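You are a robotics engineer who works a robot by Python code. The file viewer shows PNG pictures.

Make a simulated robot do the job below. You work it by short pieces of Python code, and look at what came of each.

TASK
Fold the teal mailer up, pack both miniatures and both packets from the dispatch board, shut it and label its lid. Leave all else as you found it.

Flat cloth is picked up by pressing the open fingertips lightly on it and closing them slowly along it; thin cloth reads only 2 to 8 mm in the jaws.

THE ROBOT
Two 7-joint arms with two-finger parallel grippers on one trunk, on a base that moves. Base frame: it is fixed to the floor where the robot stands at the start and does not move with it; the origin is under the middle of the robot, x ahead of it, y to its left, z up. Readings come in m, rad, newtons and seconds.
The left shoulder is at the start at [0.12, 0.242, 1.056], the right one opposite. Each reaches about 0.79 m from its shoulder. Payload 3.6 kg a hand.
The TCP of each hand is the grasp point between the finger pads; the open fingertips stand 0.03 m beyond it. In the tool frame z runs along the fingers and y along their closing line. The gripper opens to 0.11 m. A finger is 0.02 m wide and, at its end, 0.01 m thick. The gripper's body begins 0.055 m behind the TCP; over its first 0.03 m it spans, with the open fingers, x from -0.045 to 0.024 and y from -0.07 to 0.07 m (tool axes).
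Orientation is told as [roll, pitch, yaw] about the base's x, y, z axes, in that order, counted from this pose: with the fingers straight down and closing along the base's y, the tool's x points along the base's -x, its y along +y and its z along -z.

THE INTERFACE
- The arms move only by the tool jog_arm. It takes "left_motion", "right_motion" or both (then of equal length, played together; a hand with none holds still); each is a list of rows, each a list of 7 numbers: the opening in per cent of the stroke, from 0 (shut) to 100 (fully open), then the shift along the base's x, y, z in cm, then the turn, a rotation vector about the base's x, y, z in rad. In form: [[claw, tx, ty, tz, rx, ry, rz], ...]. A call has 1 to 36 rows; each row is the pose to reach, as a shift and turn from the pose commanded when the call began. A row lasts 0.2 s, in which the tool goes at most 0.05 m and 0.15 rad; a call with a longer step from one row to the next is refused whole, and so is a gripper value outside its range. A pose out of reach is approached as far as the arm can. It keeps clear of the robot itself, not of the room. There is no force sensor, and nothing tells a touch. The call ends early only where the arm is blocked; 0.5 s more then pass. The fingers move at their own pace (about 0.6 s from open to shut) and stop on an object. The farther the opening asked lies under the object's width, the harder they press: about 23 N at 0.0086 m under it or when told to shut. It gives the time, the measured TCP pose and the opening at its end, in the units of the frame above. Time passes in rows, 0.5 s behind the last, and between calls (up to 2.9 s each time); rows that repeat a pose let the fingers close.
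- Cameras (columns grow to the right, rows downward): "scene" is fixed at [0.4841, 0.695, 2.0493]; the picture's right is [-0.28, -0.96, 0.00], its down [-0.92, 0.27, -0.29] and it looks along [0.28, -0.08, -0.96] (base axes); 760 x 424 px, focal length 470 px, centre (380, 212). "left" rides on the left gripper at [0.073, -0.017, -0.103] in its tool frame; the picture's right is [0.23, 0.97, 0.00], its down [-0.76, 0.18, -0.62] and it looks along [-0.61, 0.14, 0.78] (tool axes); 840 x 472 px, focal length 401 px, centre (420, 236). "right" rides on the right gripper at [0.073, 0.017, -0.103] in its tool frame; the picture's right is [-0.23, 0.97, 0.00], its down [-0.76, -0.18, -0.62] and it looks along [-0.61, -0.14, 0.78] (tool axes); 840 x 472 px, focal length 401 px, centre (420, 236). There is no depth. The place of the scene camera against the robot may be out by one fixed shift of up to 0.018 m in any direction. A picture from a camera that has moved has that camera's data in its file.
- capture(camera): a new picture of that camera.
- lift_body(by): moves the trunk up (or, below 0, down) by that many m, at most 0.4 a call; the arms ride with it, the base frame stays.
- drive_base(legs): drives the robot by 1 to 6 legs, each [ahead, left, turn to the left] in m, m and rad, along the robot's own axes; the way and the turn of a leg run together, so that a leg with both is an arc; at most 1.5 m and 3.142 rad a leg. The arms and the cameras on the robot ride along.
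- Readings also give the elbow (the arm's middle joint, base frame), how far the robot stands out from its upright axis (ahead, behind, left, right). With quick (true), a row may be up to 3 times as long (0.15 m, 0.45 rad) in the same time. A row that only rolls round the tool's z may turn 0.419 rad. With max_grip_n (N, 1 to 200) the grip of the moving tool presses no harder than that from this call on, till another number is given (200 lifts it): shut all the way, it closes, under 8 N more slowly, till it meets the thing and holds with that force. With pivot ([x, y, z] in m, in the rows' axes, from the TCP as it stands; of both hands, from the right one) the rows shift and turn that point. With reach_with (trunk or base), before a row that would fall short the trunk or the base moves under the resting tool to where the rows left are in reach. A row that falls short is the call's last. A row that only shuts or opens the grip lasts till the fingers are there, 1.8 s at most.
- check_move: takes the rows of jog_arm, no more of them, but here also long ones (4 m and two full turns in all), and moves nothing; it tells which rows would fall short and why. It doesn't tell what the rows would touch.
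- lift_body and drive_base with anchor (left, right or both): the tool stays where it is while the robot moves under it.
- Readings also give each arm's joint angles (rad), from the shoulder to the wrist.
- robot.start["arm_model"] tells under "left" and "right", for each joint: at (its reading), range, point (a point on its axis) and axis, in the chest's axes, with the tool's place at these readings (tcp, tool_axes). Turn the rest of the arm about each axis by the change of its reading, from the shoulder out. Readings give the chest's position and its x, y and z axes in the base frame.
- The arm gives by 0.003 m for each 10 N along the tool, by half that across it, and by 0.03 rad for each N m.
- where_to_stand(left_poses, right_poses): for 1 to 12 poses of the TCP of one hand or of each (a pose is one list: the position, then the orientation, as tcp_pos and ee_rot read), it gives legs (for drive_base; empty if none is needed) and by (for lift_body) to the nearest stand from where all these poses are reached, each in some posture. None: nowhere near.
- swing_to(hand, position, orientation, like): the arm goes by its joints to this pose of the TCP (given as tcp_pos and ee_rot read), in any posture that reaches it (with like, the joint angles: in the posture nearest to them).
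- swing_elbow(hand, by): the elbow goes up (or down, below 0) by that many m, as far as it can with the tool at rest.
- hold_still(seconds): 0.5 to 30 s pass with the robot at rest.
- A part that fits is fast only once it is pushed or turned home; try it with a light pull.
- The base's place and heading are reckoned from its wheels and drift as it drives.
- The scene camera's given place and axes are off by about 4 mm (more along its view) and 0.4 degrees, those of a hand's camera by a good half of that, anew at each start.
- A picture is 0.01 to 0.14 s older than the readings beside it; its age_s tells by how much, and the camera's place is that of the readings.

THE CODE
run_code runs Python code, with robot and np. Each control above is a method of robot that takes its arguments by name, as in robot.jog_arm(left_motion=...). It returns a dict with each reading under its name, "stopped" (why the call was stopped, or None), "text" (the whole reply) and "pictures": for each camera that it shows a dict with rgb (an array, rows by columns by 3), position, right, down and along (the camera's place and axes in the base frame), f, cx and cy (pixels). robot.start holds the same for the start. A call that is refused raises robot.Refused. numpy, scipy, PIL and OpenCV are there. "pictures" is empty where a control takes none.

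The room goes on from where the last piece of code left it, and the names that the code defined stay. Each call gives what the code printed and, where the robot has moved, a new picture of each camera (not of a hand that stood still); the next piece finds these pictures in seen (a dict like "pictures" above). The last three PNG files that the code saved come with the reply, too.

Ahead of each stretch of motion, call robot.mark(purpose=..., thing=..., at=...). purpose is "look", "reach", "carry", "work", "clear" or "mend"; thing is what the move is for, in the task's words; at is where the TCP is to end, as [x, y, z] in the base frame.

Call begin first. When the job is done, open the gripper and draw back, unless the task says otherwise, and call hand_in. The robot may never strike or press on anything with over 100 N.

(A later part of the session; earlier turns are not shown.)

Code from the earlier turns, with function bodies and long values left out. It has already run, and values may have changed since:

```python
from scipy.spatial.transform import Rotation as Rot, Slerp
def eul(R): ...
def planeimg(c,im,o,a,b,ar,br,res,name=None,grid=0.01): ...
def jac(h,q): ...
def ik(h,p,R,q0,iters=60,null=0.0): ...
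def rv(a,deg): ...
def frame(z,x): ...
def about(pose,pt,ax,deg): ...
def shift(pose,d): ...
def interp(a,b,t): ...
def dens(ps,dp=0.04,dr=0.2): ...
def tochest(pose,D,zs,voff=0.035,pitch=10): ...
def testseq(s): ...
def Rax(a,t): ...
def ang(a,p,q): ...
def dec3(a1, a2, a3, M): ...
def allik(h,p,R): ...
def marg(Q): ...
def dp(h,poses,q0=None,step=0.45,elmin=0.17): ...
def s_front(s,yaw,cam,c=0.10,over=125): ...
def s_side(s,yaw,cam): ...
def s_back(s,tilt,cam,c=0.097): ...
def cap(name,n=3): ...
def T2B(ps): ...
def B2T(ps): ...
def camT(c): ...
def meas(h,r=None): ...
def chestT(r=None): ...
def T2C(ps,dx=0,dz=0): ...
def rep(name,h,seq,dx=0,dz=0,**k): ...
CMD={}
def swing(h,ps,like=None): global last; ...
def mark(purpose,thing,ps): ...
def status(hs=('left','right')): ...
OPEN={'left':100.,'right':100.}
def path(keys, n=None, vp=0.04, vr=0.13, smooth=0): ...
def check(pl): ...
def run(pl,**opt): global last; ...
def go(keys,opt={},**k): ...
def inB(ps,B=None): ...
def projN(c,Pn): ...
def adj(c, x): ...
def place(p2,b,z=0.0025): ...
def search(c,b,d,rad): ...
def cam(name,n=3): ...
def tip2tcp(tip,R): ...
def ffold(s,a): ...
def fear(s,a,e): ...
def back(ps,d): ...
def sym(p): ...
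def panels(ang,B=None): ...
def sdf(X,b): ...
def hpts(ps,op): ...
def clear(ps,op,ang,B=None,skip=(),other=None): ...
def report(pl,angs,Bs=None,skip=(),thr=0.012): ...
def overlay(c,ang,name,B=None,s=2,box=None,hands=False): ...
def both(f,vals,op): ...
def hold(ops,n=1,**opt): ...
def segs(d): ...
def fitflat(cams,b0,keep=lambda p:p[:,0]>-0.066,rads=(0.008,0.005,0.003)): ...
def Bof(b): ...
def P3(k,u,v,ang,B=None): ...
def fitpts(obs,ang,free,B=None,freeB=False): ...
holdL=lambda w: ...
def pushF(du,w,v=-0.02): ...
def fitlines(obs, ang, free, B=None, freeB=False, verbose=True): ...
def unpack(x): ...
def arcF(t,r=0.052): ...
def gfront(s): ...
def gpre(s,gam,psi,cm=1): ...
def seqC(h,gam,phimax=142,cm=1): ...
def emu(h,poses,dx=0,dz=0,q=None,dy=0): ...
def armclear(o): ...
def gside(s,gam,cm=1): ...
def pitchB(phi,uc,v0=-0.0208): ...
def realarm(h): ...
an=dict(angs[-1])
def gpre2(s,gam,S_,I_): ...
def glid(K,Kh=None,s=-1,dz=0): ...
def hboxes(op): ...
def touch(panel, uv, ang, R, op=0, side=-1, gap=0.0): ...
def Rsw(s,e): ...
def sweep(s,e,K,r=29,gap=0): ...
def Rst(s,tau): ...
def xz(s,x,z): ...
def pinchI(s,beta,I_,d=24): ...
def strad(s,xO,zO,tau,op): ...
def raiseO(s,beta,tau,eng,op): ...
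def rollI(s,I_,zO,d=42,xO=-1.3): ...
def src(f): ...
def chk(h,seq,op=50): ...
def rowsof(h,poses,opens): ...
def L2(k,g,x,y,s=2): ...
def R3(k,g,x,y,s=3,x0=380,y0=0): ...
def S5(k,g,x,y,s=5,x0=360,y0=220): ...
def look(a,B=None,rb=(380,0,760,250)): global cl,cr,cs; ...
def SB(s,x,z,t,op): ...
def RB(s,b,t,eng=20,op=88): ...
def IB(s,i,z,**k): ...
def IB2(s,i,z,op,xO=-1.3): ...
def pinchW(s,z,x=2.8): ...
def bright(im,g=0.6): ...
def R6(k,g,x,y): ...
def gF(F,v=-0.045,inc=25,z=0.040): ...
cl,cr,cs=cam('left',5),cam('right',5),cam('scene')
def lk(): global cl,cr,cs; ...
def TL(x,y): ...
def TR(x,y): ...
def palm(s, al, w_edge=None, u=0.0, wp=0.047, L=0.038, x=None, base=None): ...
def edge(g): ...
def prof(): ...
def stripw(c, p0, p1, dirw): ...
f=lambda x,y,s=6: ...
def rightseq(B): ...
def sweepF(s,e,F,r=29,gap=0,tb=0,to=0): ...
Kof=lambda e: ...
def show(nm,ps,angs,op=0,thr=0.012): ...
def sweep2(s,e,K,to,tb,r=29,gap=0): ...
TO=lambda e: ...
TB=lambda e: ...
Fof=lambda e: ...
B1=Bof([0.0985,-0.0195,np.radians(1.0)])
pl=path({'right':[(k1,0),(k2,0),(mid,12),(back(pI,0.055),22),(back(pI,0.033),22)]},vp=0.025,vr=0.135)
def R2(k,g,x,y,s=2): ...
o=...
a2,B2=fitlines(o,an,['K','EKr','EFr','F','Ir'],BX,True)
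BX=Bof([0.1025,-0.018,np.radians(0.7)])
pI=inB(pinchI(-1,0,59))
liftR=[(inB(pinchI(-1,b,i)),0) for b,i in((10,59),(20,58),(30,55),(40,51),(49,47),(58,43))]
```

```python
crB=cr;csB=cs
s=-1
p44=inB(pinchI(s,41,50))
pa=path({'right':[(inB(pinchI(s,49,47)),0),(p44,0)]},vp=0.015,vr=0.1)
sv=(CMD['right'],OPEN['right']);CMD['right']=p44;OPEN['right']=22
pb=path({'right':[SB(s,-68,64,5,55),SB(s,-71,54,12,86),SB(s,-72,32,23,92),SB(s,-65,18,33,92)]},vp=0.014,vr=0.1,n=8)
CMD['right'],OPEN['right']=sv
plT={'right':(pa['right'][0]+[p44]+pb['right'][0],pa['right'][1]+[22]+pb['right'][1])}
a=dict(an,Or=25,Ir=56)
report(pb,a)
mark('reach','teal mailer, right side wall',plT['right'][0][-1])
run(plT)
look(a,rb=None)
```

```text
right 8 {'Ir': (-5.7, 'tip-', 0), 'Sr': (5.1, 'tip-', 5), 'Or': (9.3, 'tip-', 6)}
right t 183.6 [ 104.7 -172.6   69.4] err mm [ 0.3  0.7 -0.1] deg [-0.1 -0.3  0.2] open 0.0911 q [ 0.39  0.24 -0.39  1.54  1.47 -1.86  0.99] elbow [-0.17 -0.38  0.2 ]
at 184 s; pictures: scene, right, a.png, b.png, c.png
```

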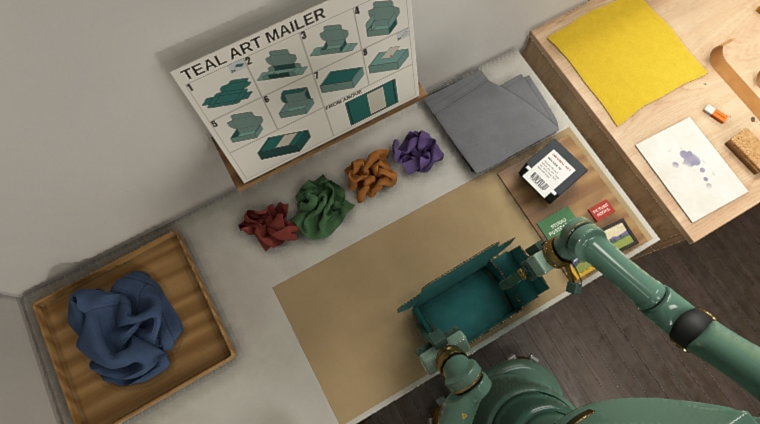

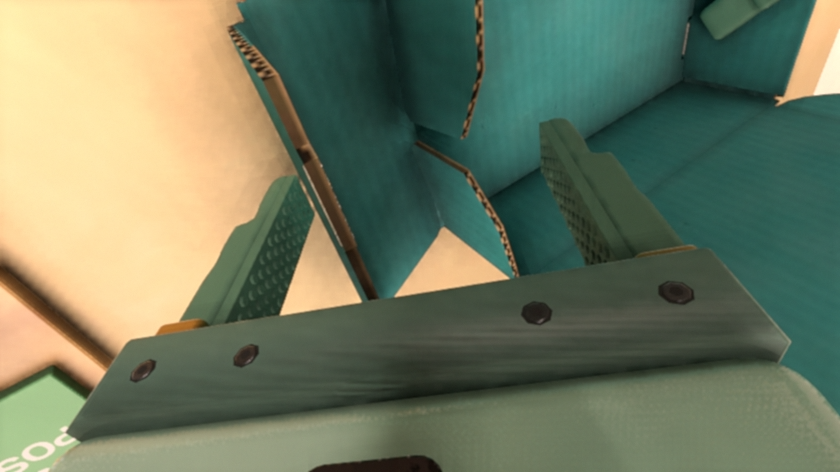

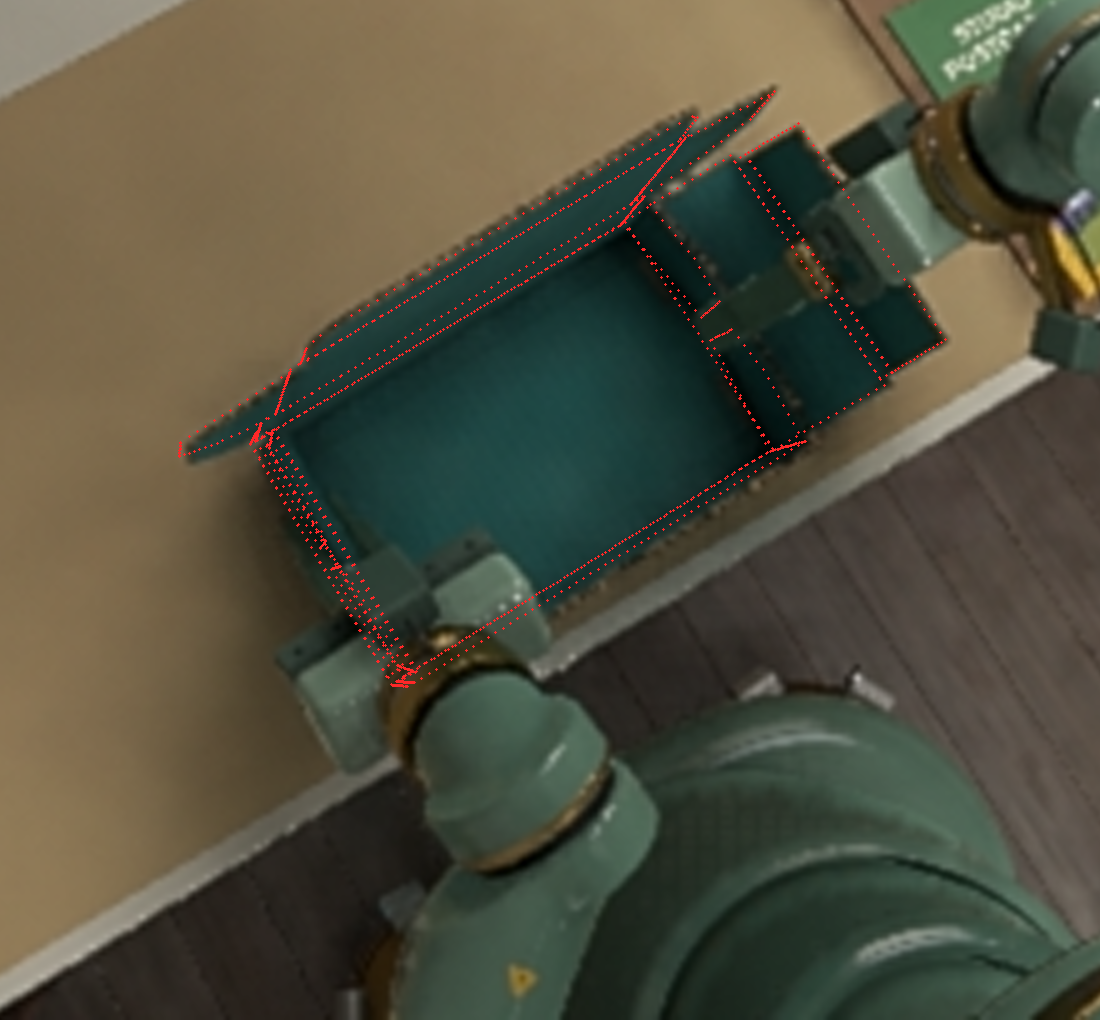

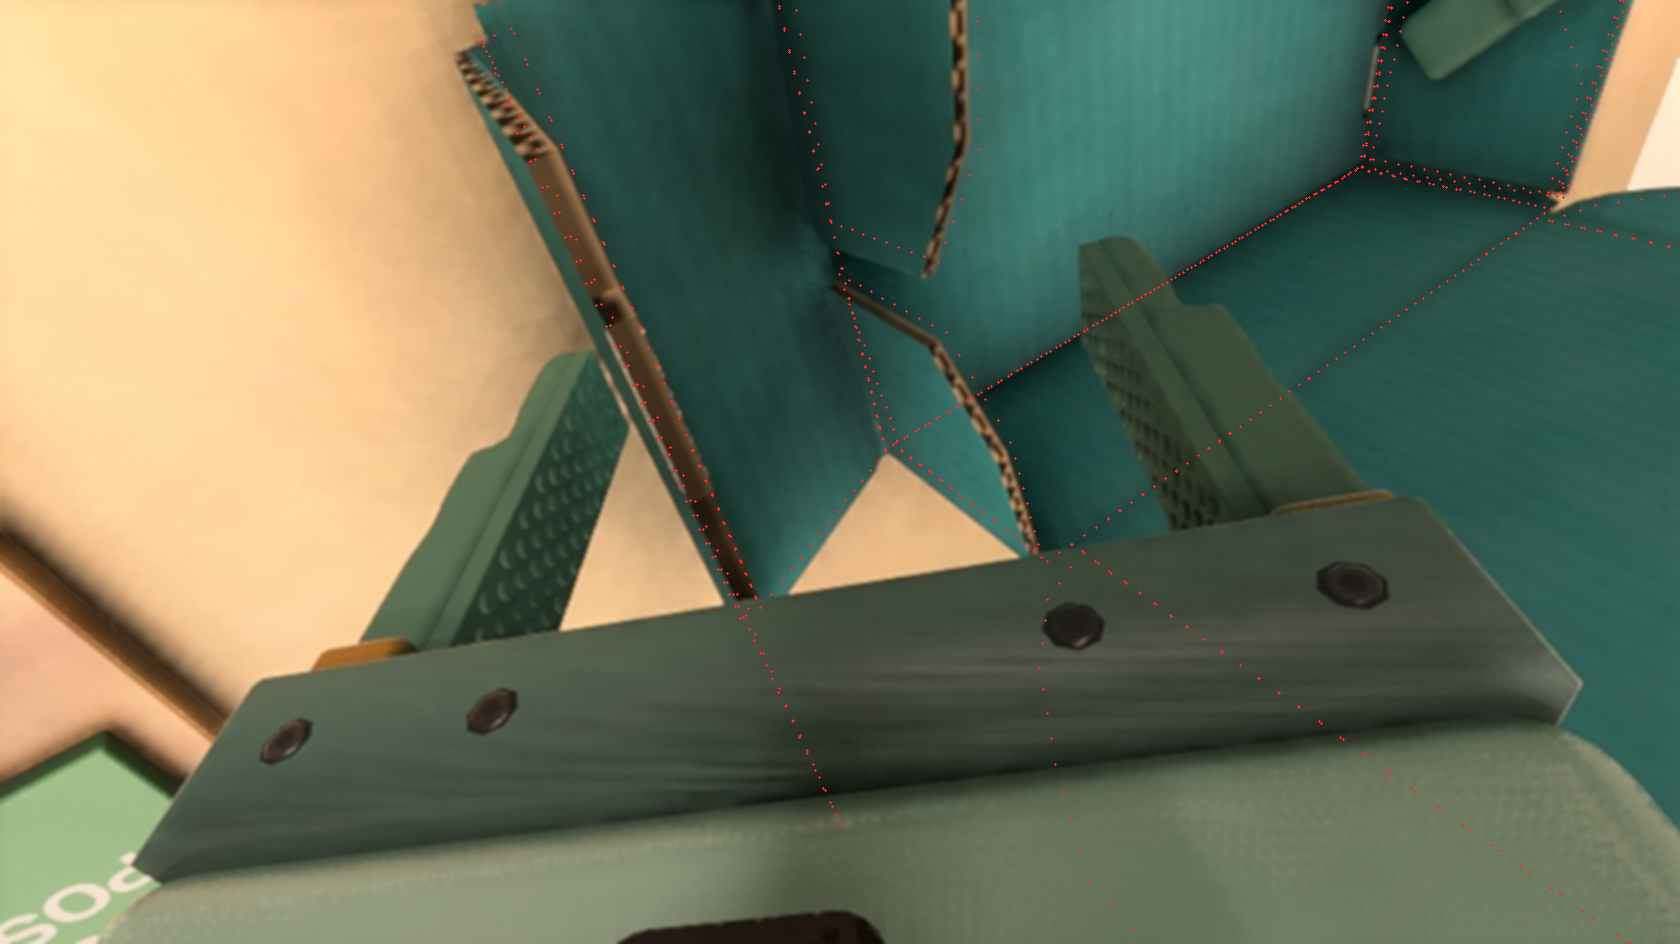

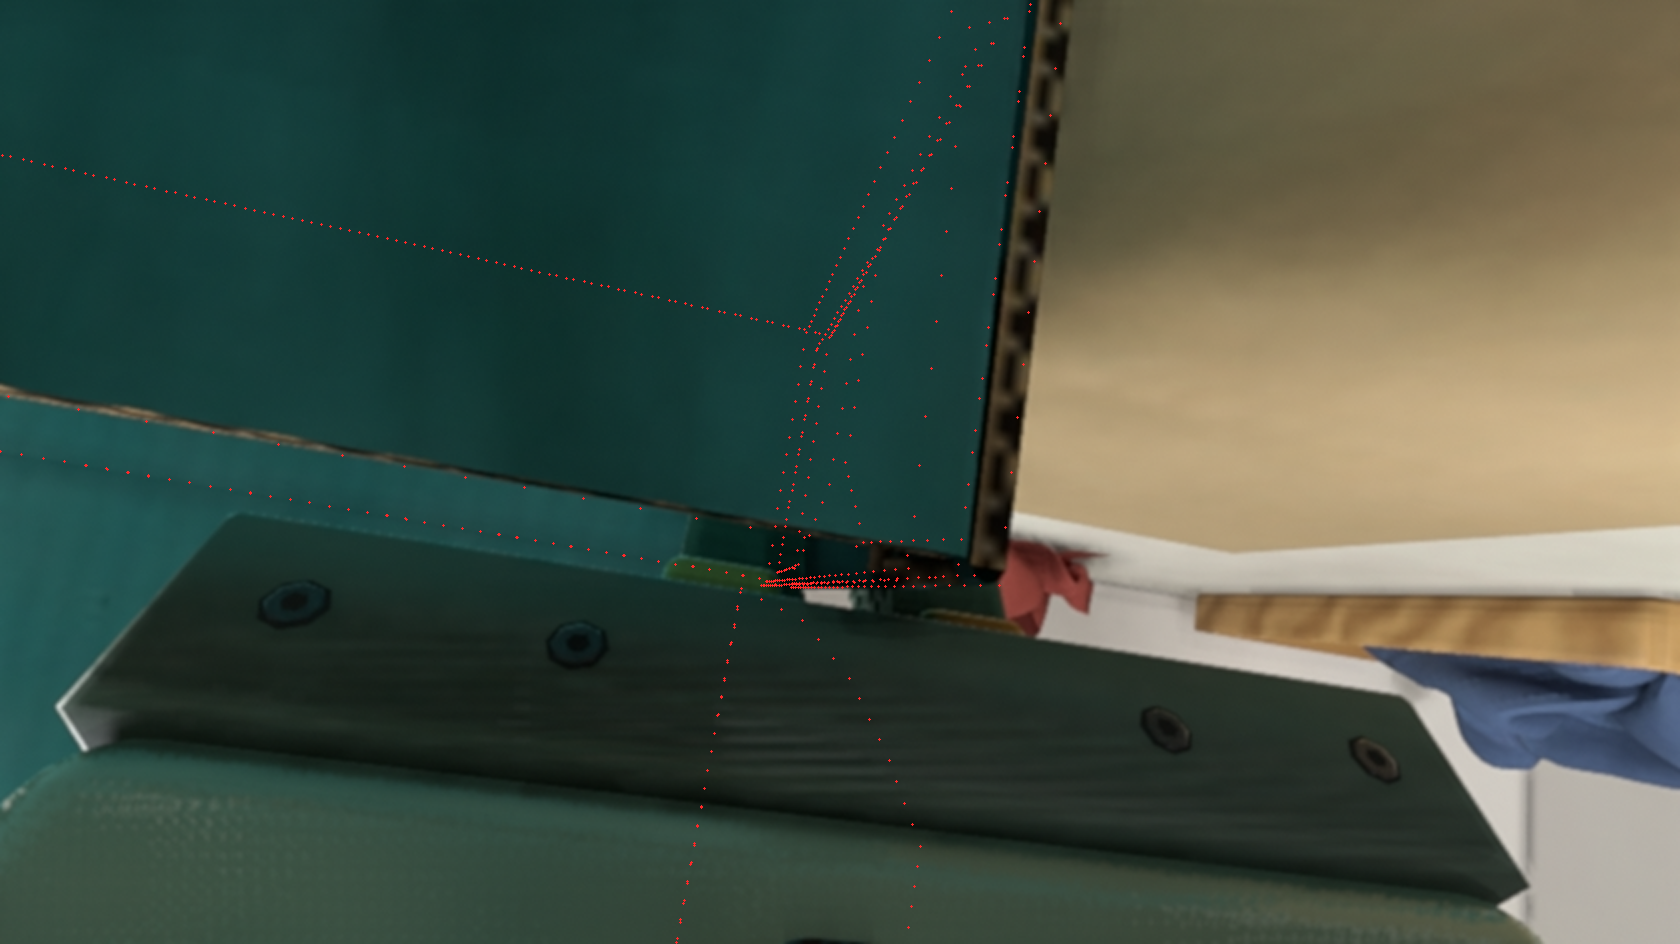

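```python
BX=Bof([0.1025,-0.0193,np.radians(0.9)])
kU=[RB(s,25,35),RB(s,38,35),RB(s,50,36),RB(s,62,38),RB(s,76,41),RB(s,88.5,44)]
mark('work','teal mailer, right side wall',kU[-1][0])
go({'right':kU},vp=0.012,vr=0.1);status(['left'])
an.update(Or=89,Ir=59,EFr=90,EKr=90,F=88,K=87)
look(an,rb=None)
```

```text
right t 185.7 [ 104.3 -124.3  102.5] err mm [ 0.2 -0.6 -0.9] deg [-0.2 -0.3  0.1] open 0.0883 q [ 0.39  0.17 -0.36  1.56  1.56 -1.83  0.99] elbow [-0.16 -0.35  0.2 ]
left t 185.7 [102.  91.  42.] err mm [ 0.4  1.6 -0.2] deg [-0.1  0.1  0.1] open 0.009 q [ 0.25  0.49 -0.86  1.85  0.24 -1.37  1.42] elbow [-0.22  0.3   0.21]
at 186 s; pictures: scene, right, a.png, b.png, c.png
```

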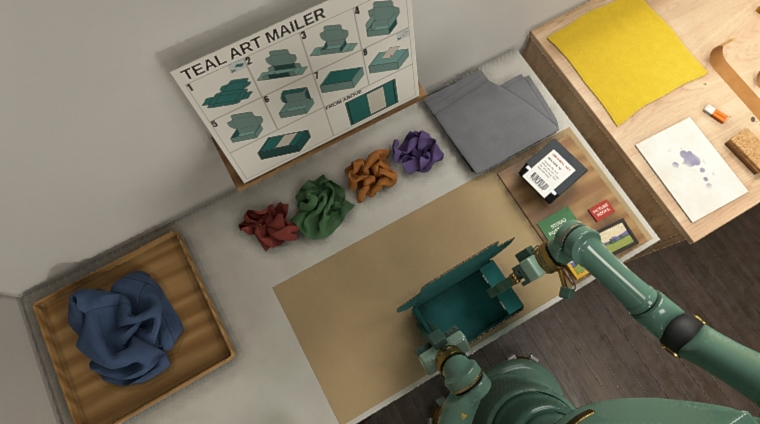

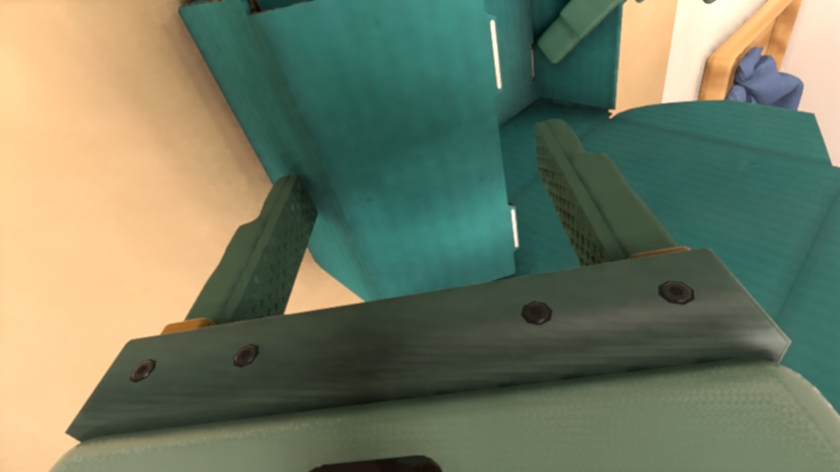

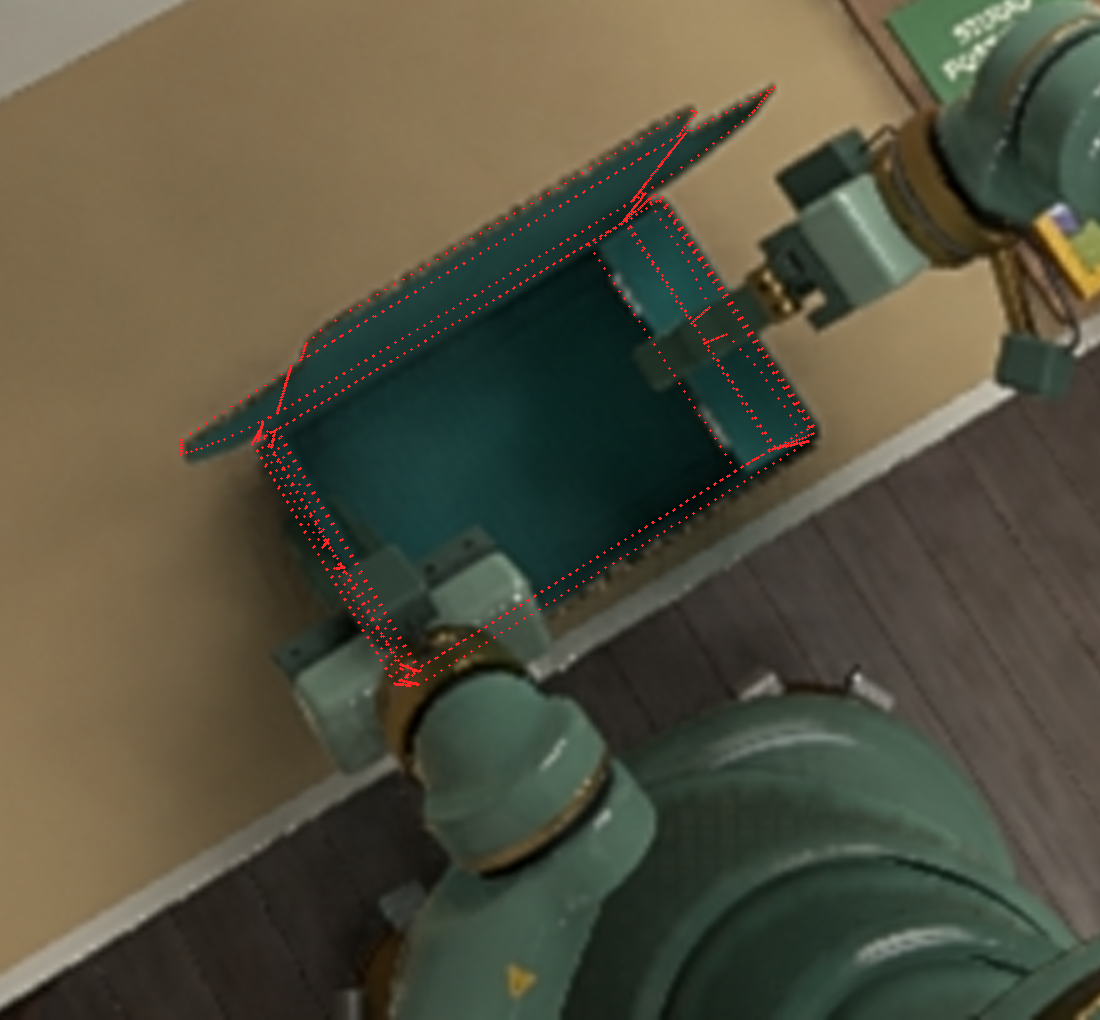

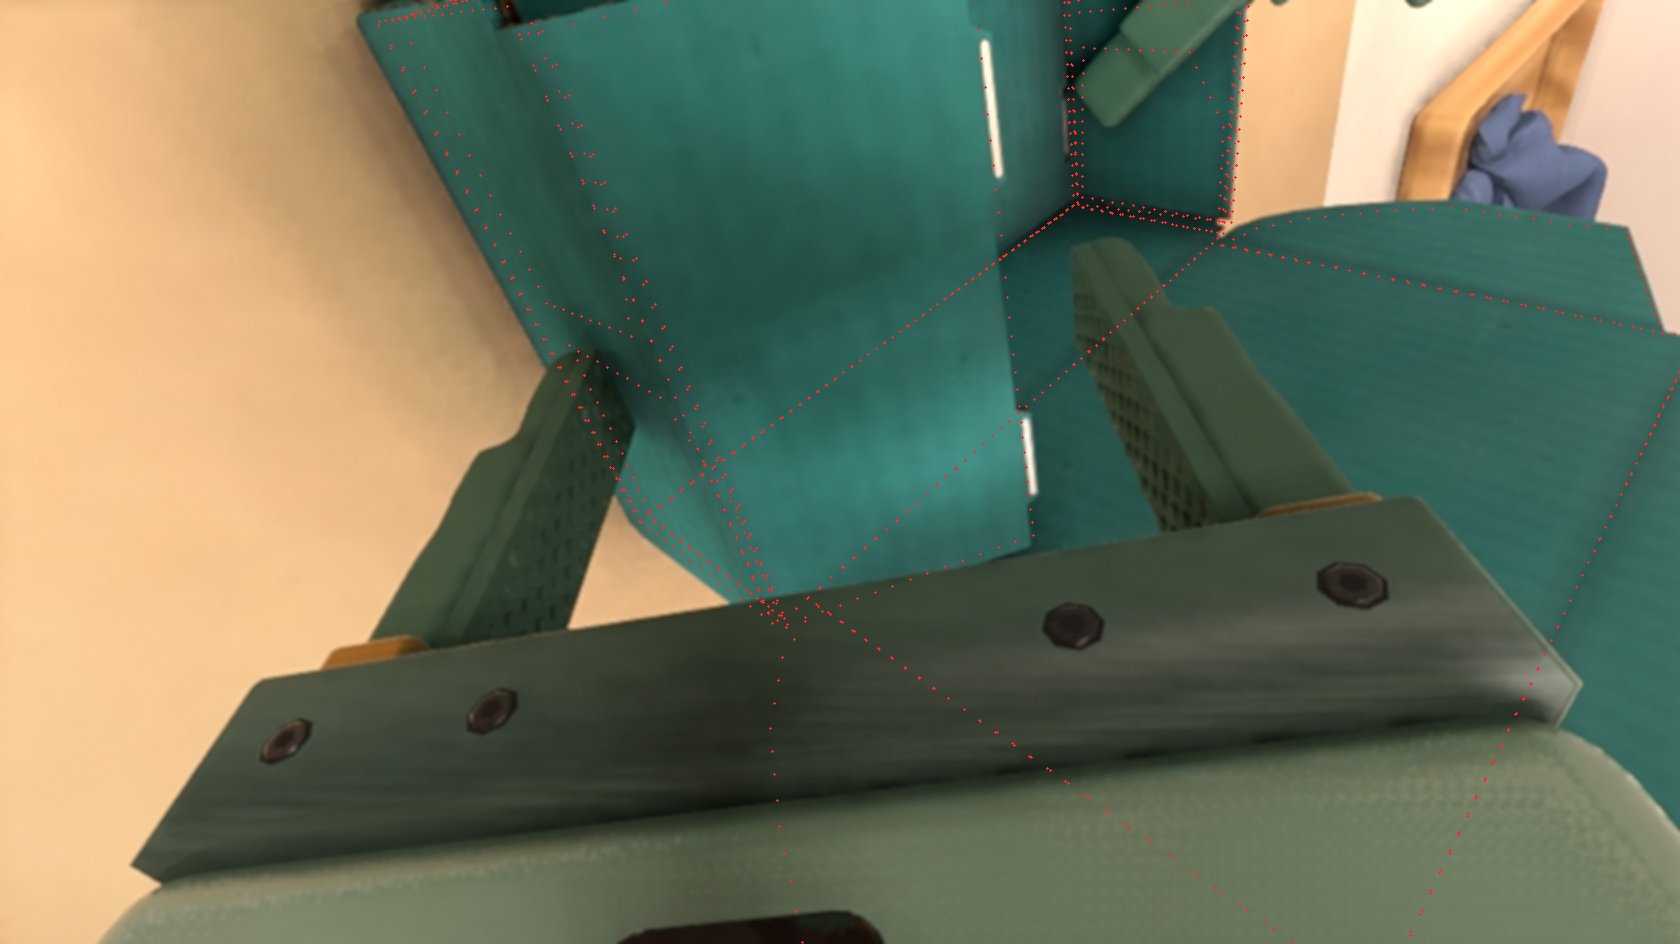

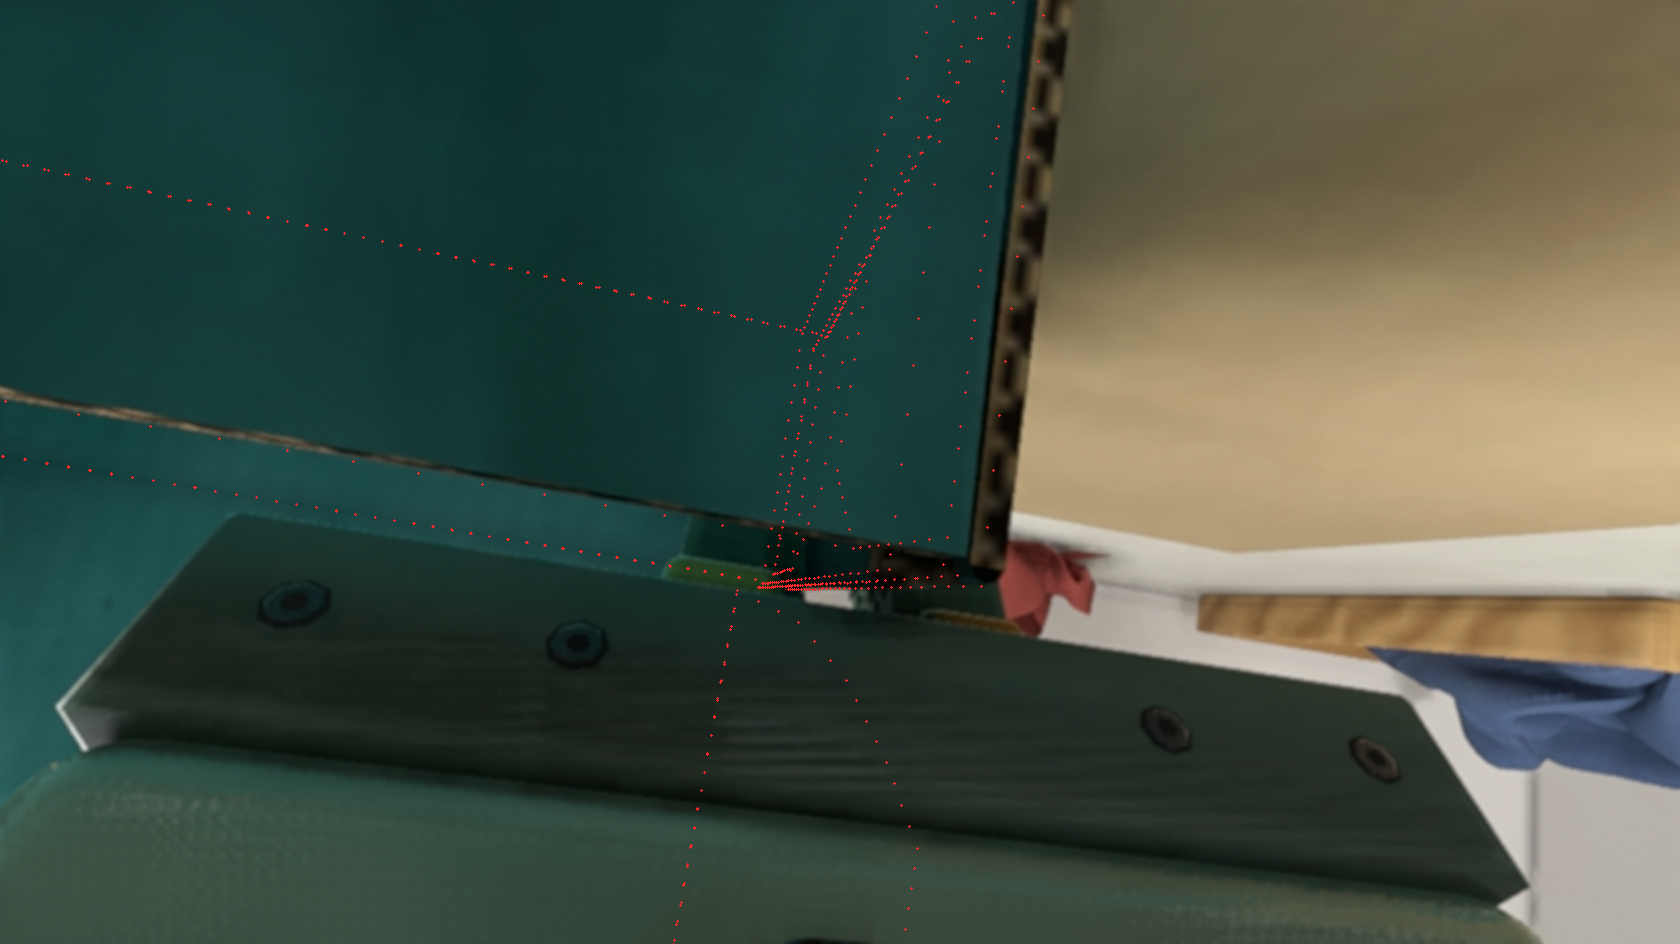

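```python
xO=-0.8
rs_=[IB2(s,*r,xO=xO) for r in [(64,49,58),(74,47,58),(86,45,54.5),(98,42.5,54.5),(110,40,48.5)]]+[IB(s,i,z,d=45,xO=xO) for i,z in((122,38),(133,36.5),(143,34.8))]
c0=CMD['right']
ps=[interp(c0,rs_[0][0],0.3),interp(c0,rs_[0][0],0.7)]+[r[0] for r in rs_];os_=[OPEN['right']*.7+rs_[0][1]*.3,OPEN['right']*.3+rs_[0][1]*.7]+[r[1] for r in rs_]
st=[round(Rot.from_matrix(b[1]@a[1].T).magnitude(),3) for a,b in zip([c0]+ps,ps)];print(st,np.array(os_)*1.1)
assert max(st)<0.15
mark('work','teal mailer, right inner wall',SB(s,-0.5,27,0,9)[0])
run({'right':(ps,os_)});status(['left'])
an.update(Or=90,Ir=140,Sr=3)
look(an,rb=None)
```

```text
[0.01, 0.014, 0.01, 0.112, 0.12, 0.157, 0.102, 0.082, 0.121, 0.107] [79.    67.    58.    58.    54.5   54.5   48.5   40.717 34.801 28.92 ]
Traceback (most recent call last):
  File "code124", line 7, in <module>
    assert max(st)<0.15
           ^^^^^^^^^^^^
AssertionError
at 186 s; pictures: none, as the robot has not moved
```

```python
rs_=[IB2(s,*r,xO=xO) for r in [(64,49,58),(74,47,58),(86,45,54.5),(97,42,54.5),(110,40,48.5)]]+[IB(s,i,z,d=45,xO=xO) for i,z in((122,38),(133,36.5),(143,34.8))]
ps=[interp(c0,rs_[0][0],0.3),interp(c0,rs_[0][0],0.7)]+[r[0] for r in rs_];os_=[OPEN['right']*.7+rs_[0][1]*.3,OPEN['right']*.3+rs_[0][1]*.7]+[r[1] for r in rs_]
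st=[round(Rot.from_matrix(b[1]@a[1].T).magnitude(),3) for a,b in zip([c0]+ps,ps)];print(st,np.array(os_)*1.1)
assert max(st)<0.15
mark('work','teal mailer, right inner wall',SB(s,-0.5,27,0,9)[0])
run({'right':(ps,os_)});status(['left'])
an.update(Or=90,Ir=140,Sr=3)
look(an,rb=None)
```

```text
[0.01, 0.014, 0.01, 0.112, 0.12, 0.128, 0.131, 0.082, 0.121, 0.107] [79.    67.    58.    58.    54.5   54.5   48.5   40.717 34.801 28.92 ]
right t 188.1 [ 105.1 -114.5   71. ] err mm [1.1 3.7 4.9] deg [ 1.2 -0.3  0.3] open 0.0536 q [ 0.58  0.04 -0.72  1.43  1.19 -2.23  1.5 ] elbow [-0.12 -0.3   0.22]
left t 188.1 [101.3  90.6  42.5] err mm [-0.3  1.1  0.3] deg [-0.2 -0.1  0.4] open 0.009 q [ 0.24  0.49 -0.86  1.85  0.24 -1.38  1.43] elbow [-0.22  0.3   0.2 ]
at 188 s; pictures: scene, right, a.png, b.png, c.png
```

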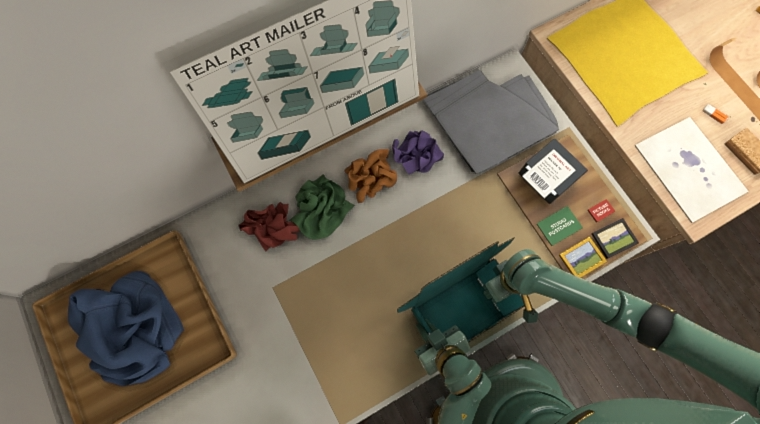

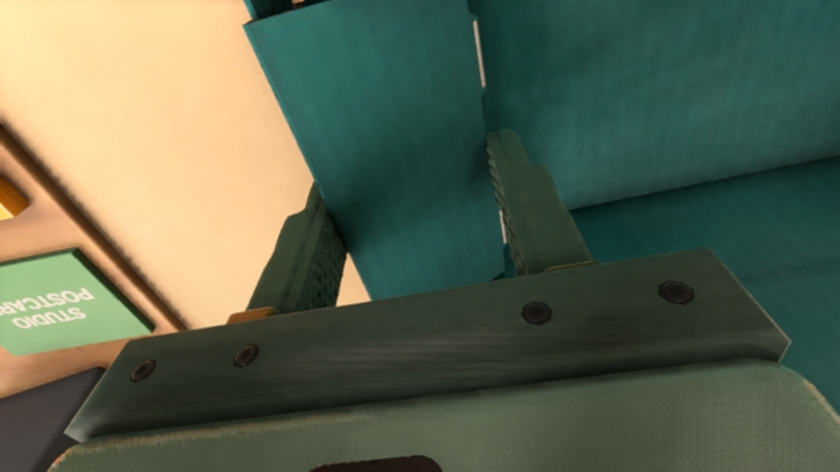

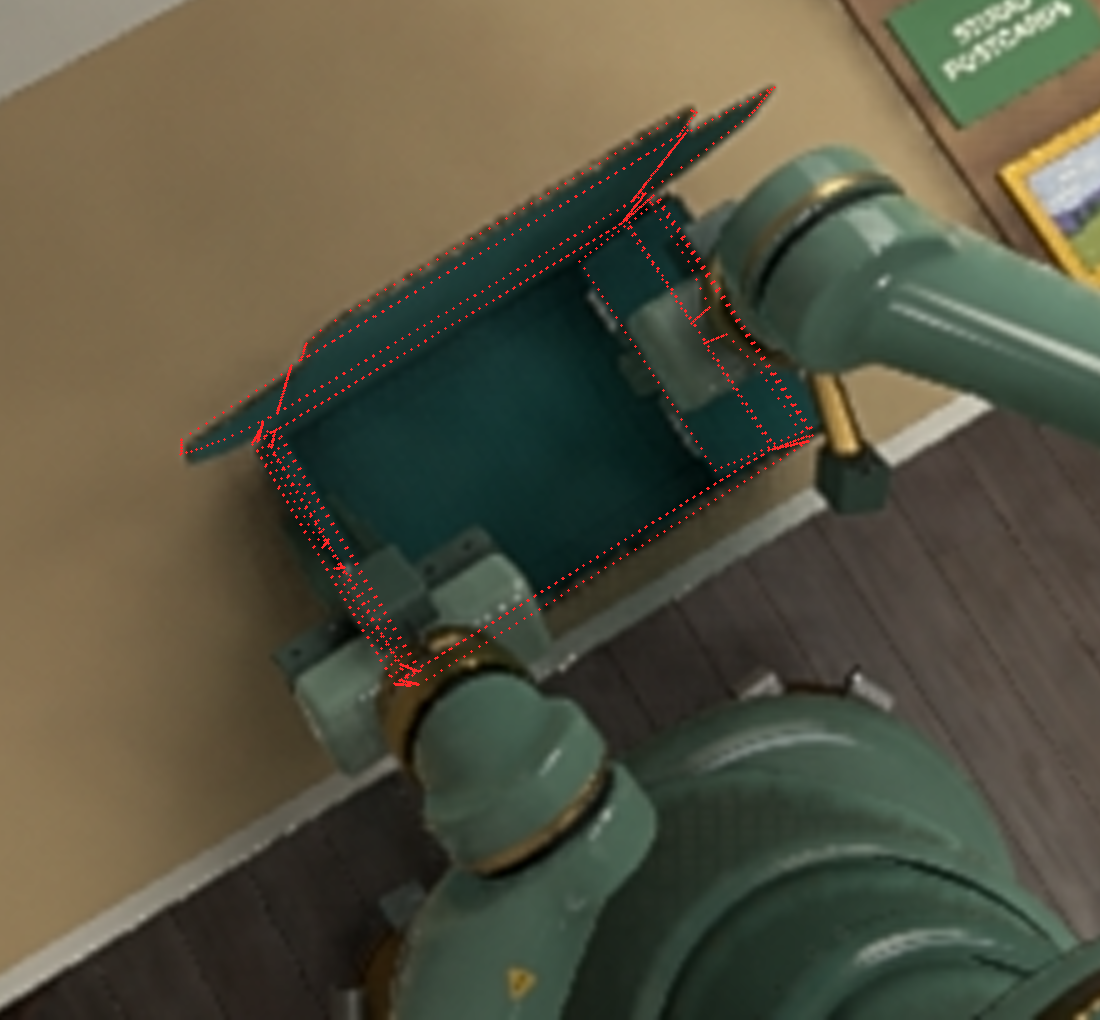

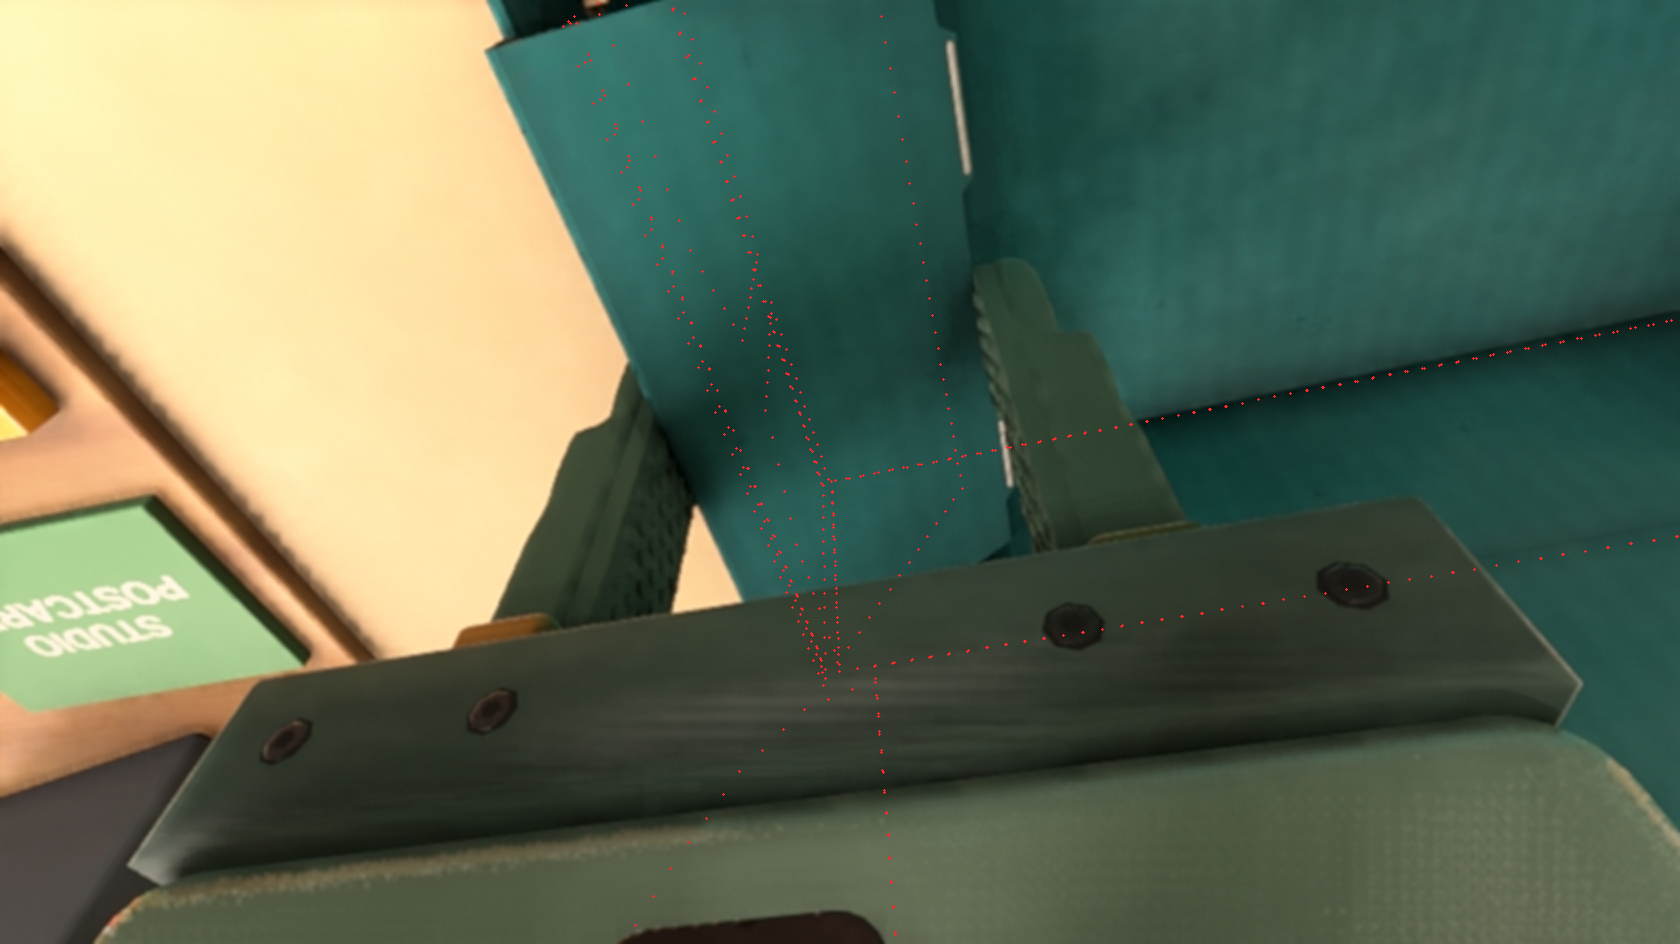

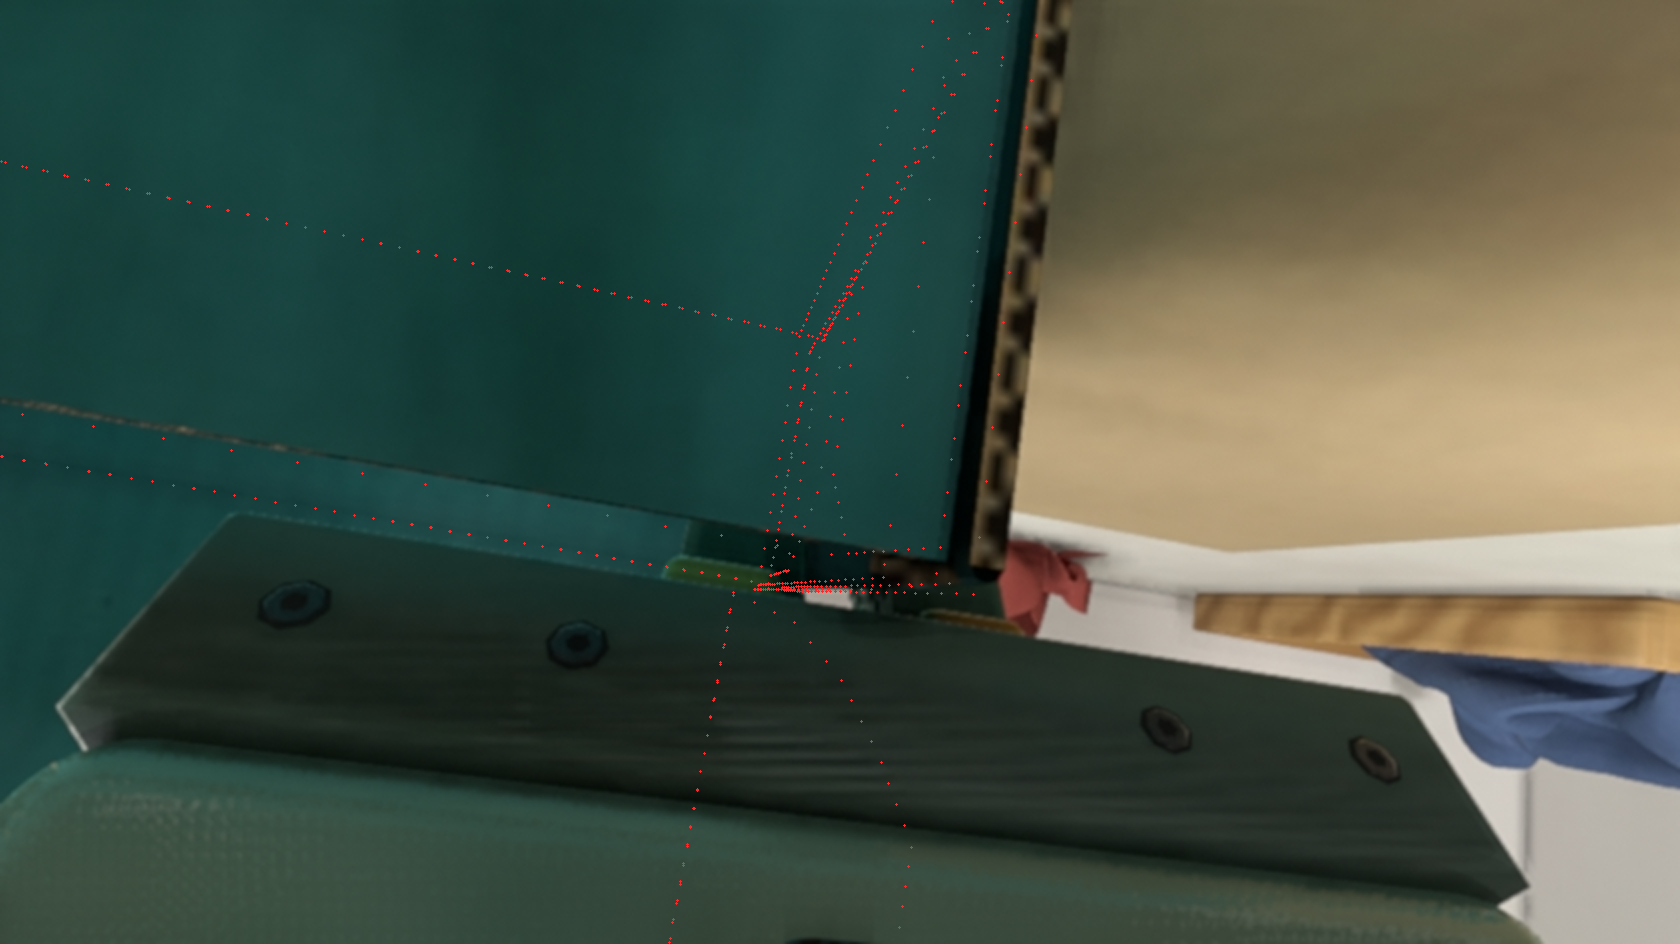

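```python
m=meas('right');print(m[0])
c0=CMD['right']
pa,oa=SB(s,-7.5,39,0,52.5)
pb_,ob=SB(s,-1.0,41,0,52.5)
pc_,oc=SB(s,-0.8,52,0,52.5)
mark('mend','teal mailer, right inner wall',pc_)
run({'right':([c0,pa,interp(pa,pb_,0.5),pb_,interp(pb_,pc_,0.5),pc_],[oa]*6)});status(['left'])
an.update(Or=90,Ir=112,Sr=0)
look(an,rb=None)
```

```text
[ 0.105 -0.115  0.071]
right t 189.8 [ 104.7 -107.2   80.2] err mm [ 0.8 -0.8 -3.1] deg [ 0.1 -0.1  0.4] open 0.0553 q [ 0.59  0.01 -0.72  1.44  1.21 -2.31  1.56] elbow [-0.11 -0.29  0.22]
left t 189.8 [102.5  91.5  43.9] err mm [1.  2.  1.7] deg [-1.3 -0.2  0.1] open 0.0094 q [ 0.24  0.5  -0.86  1.86  0.25 -1.35  1.42] elbow [-0.22  0.31  0.21]
at 190 s; pictures: scene, right, a.png, b.png, c.png
```

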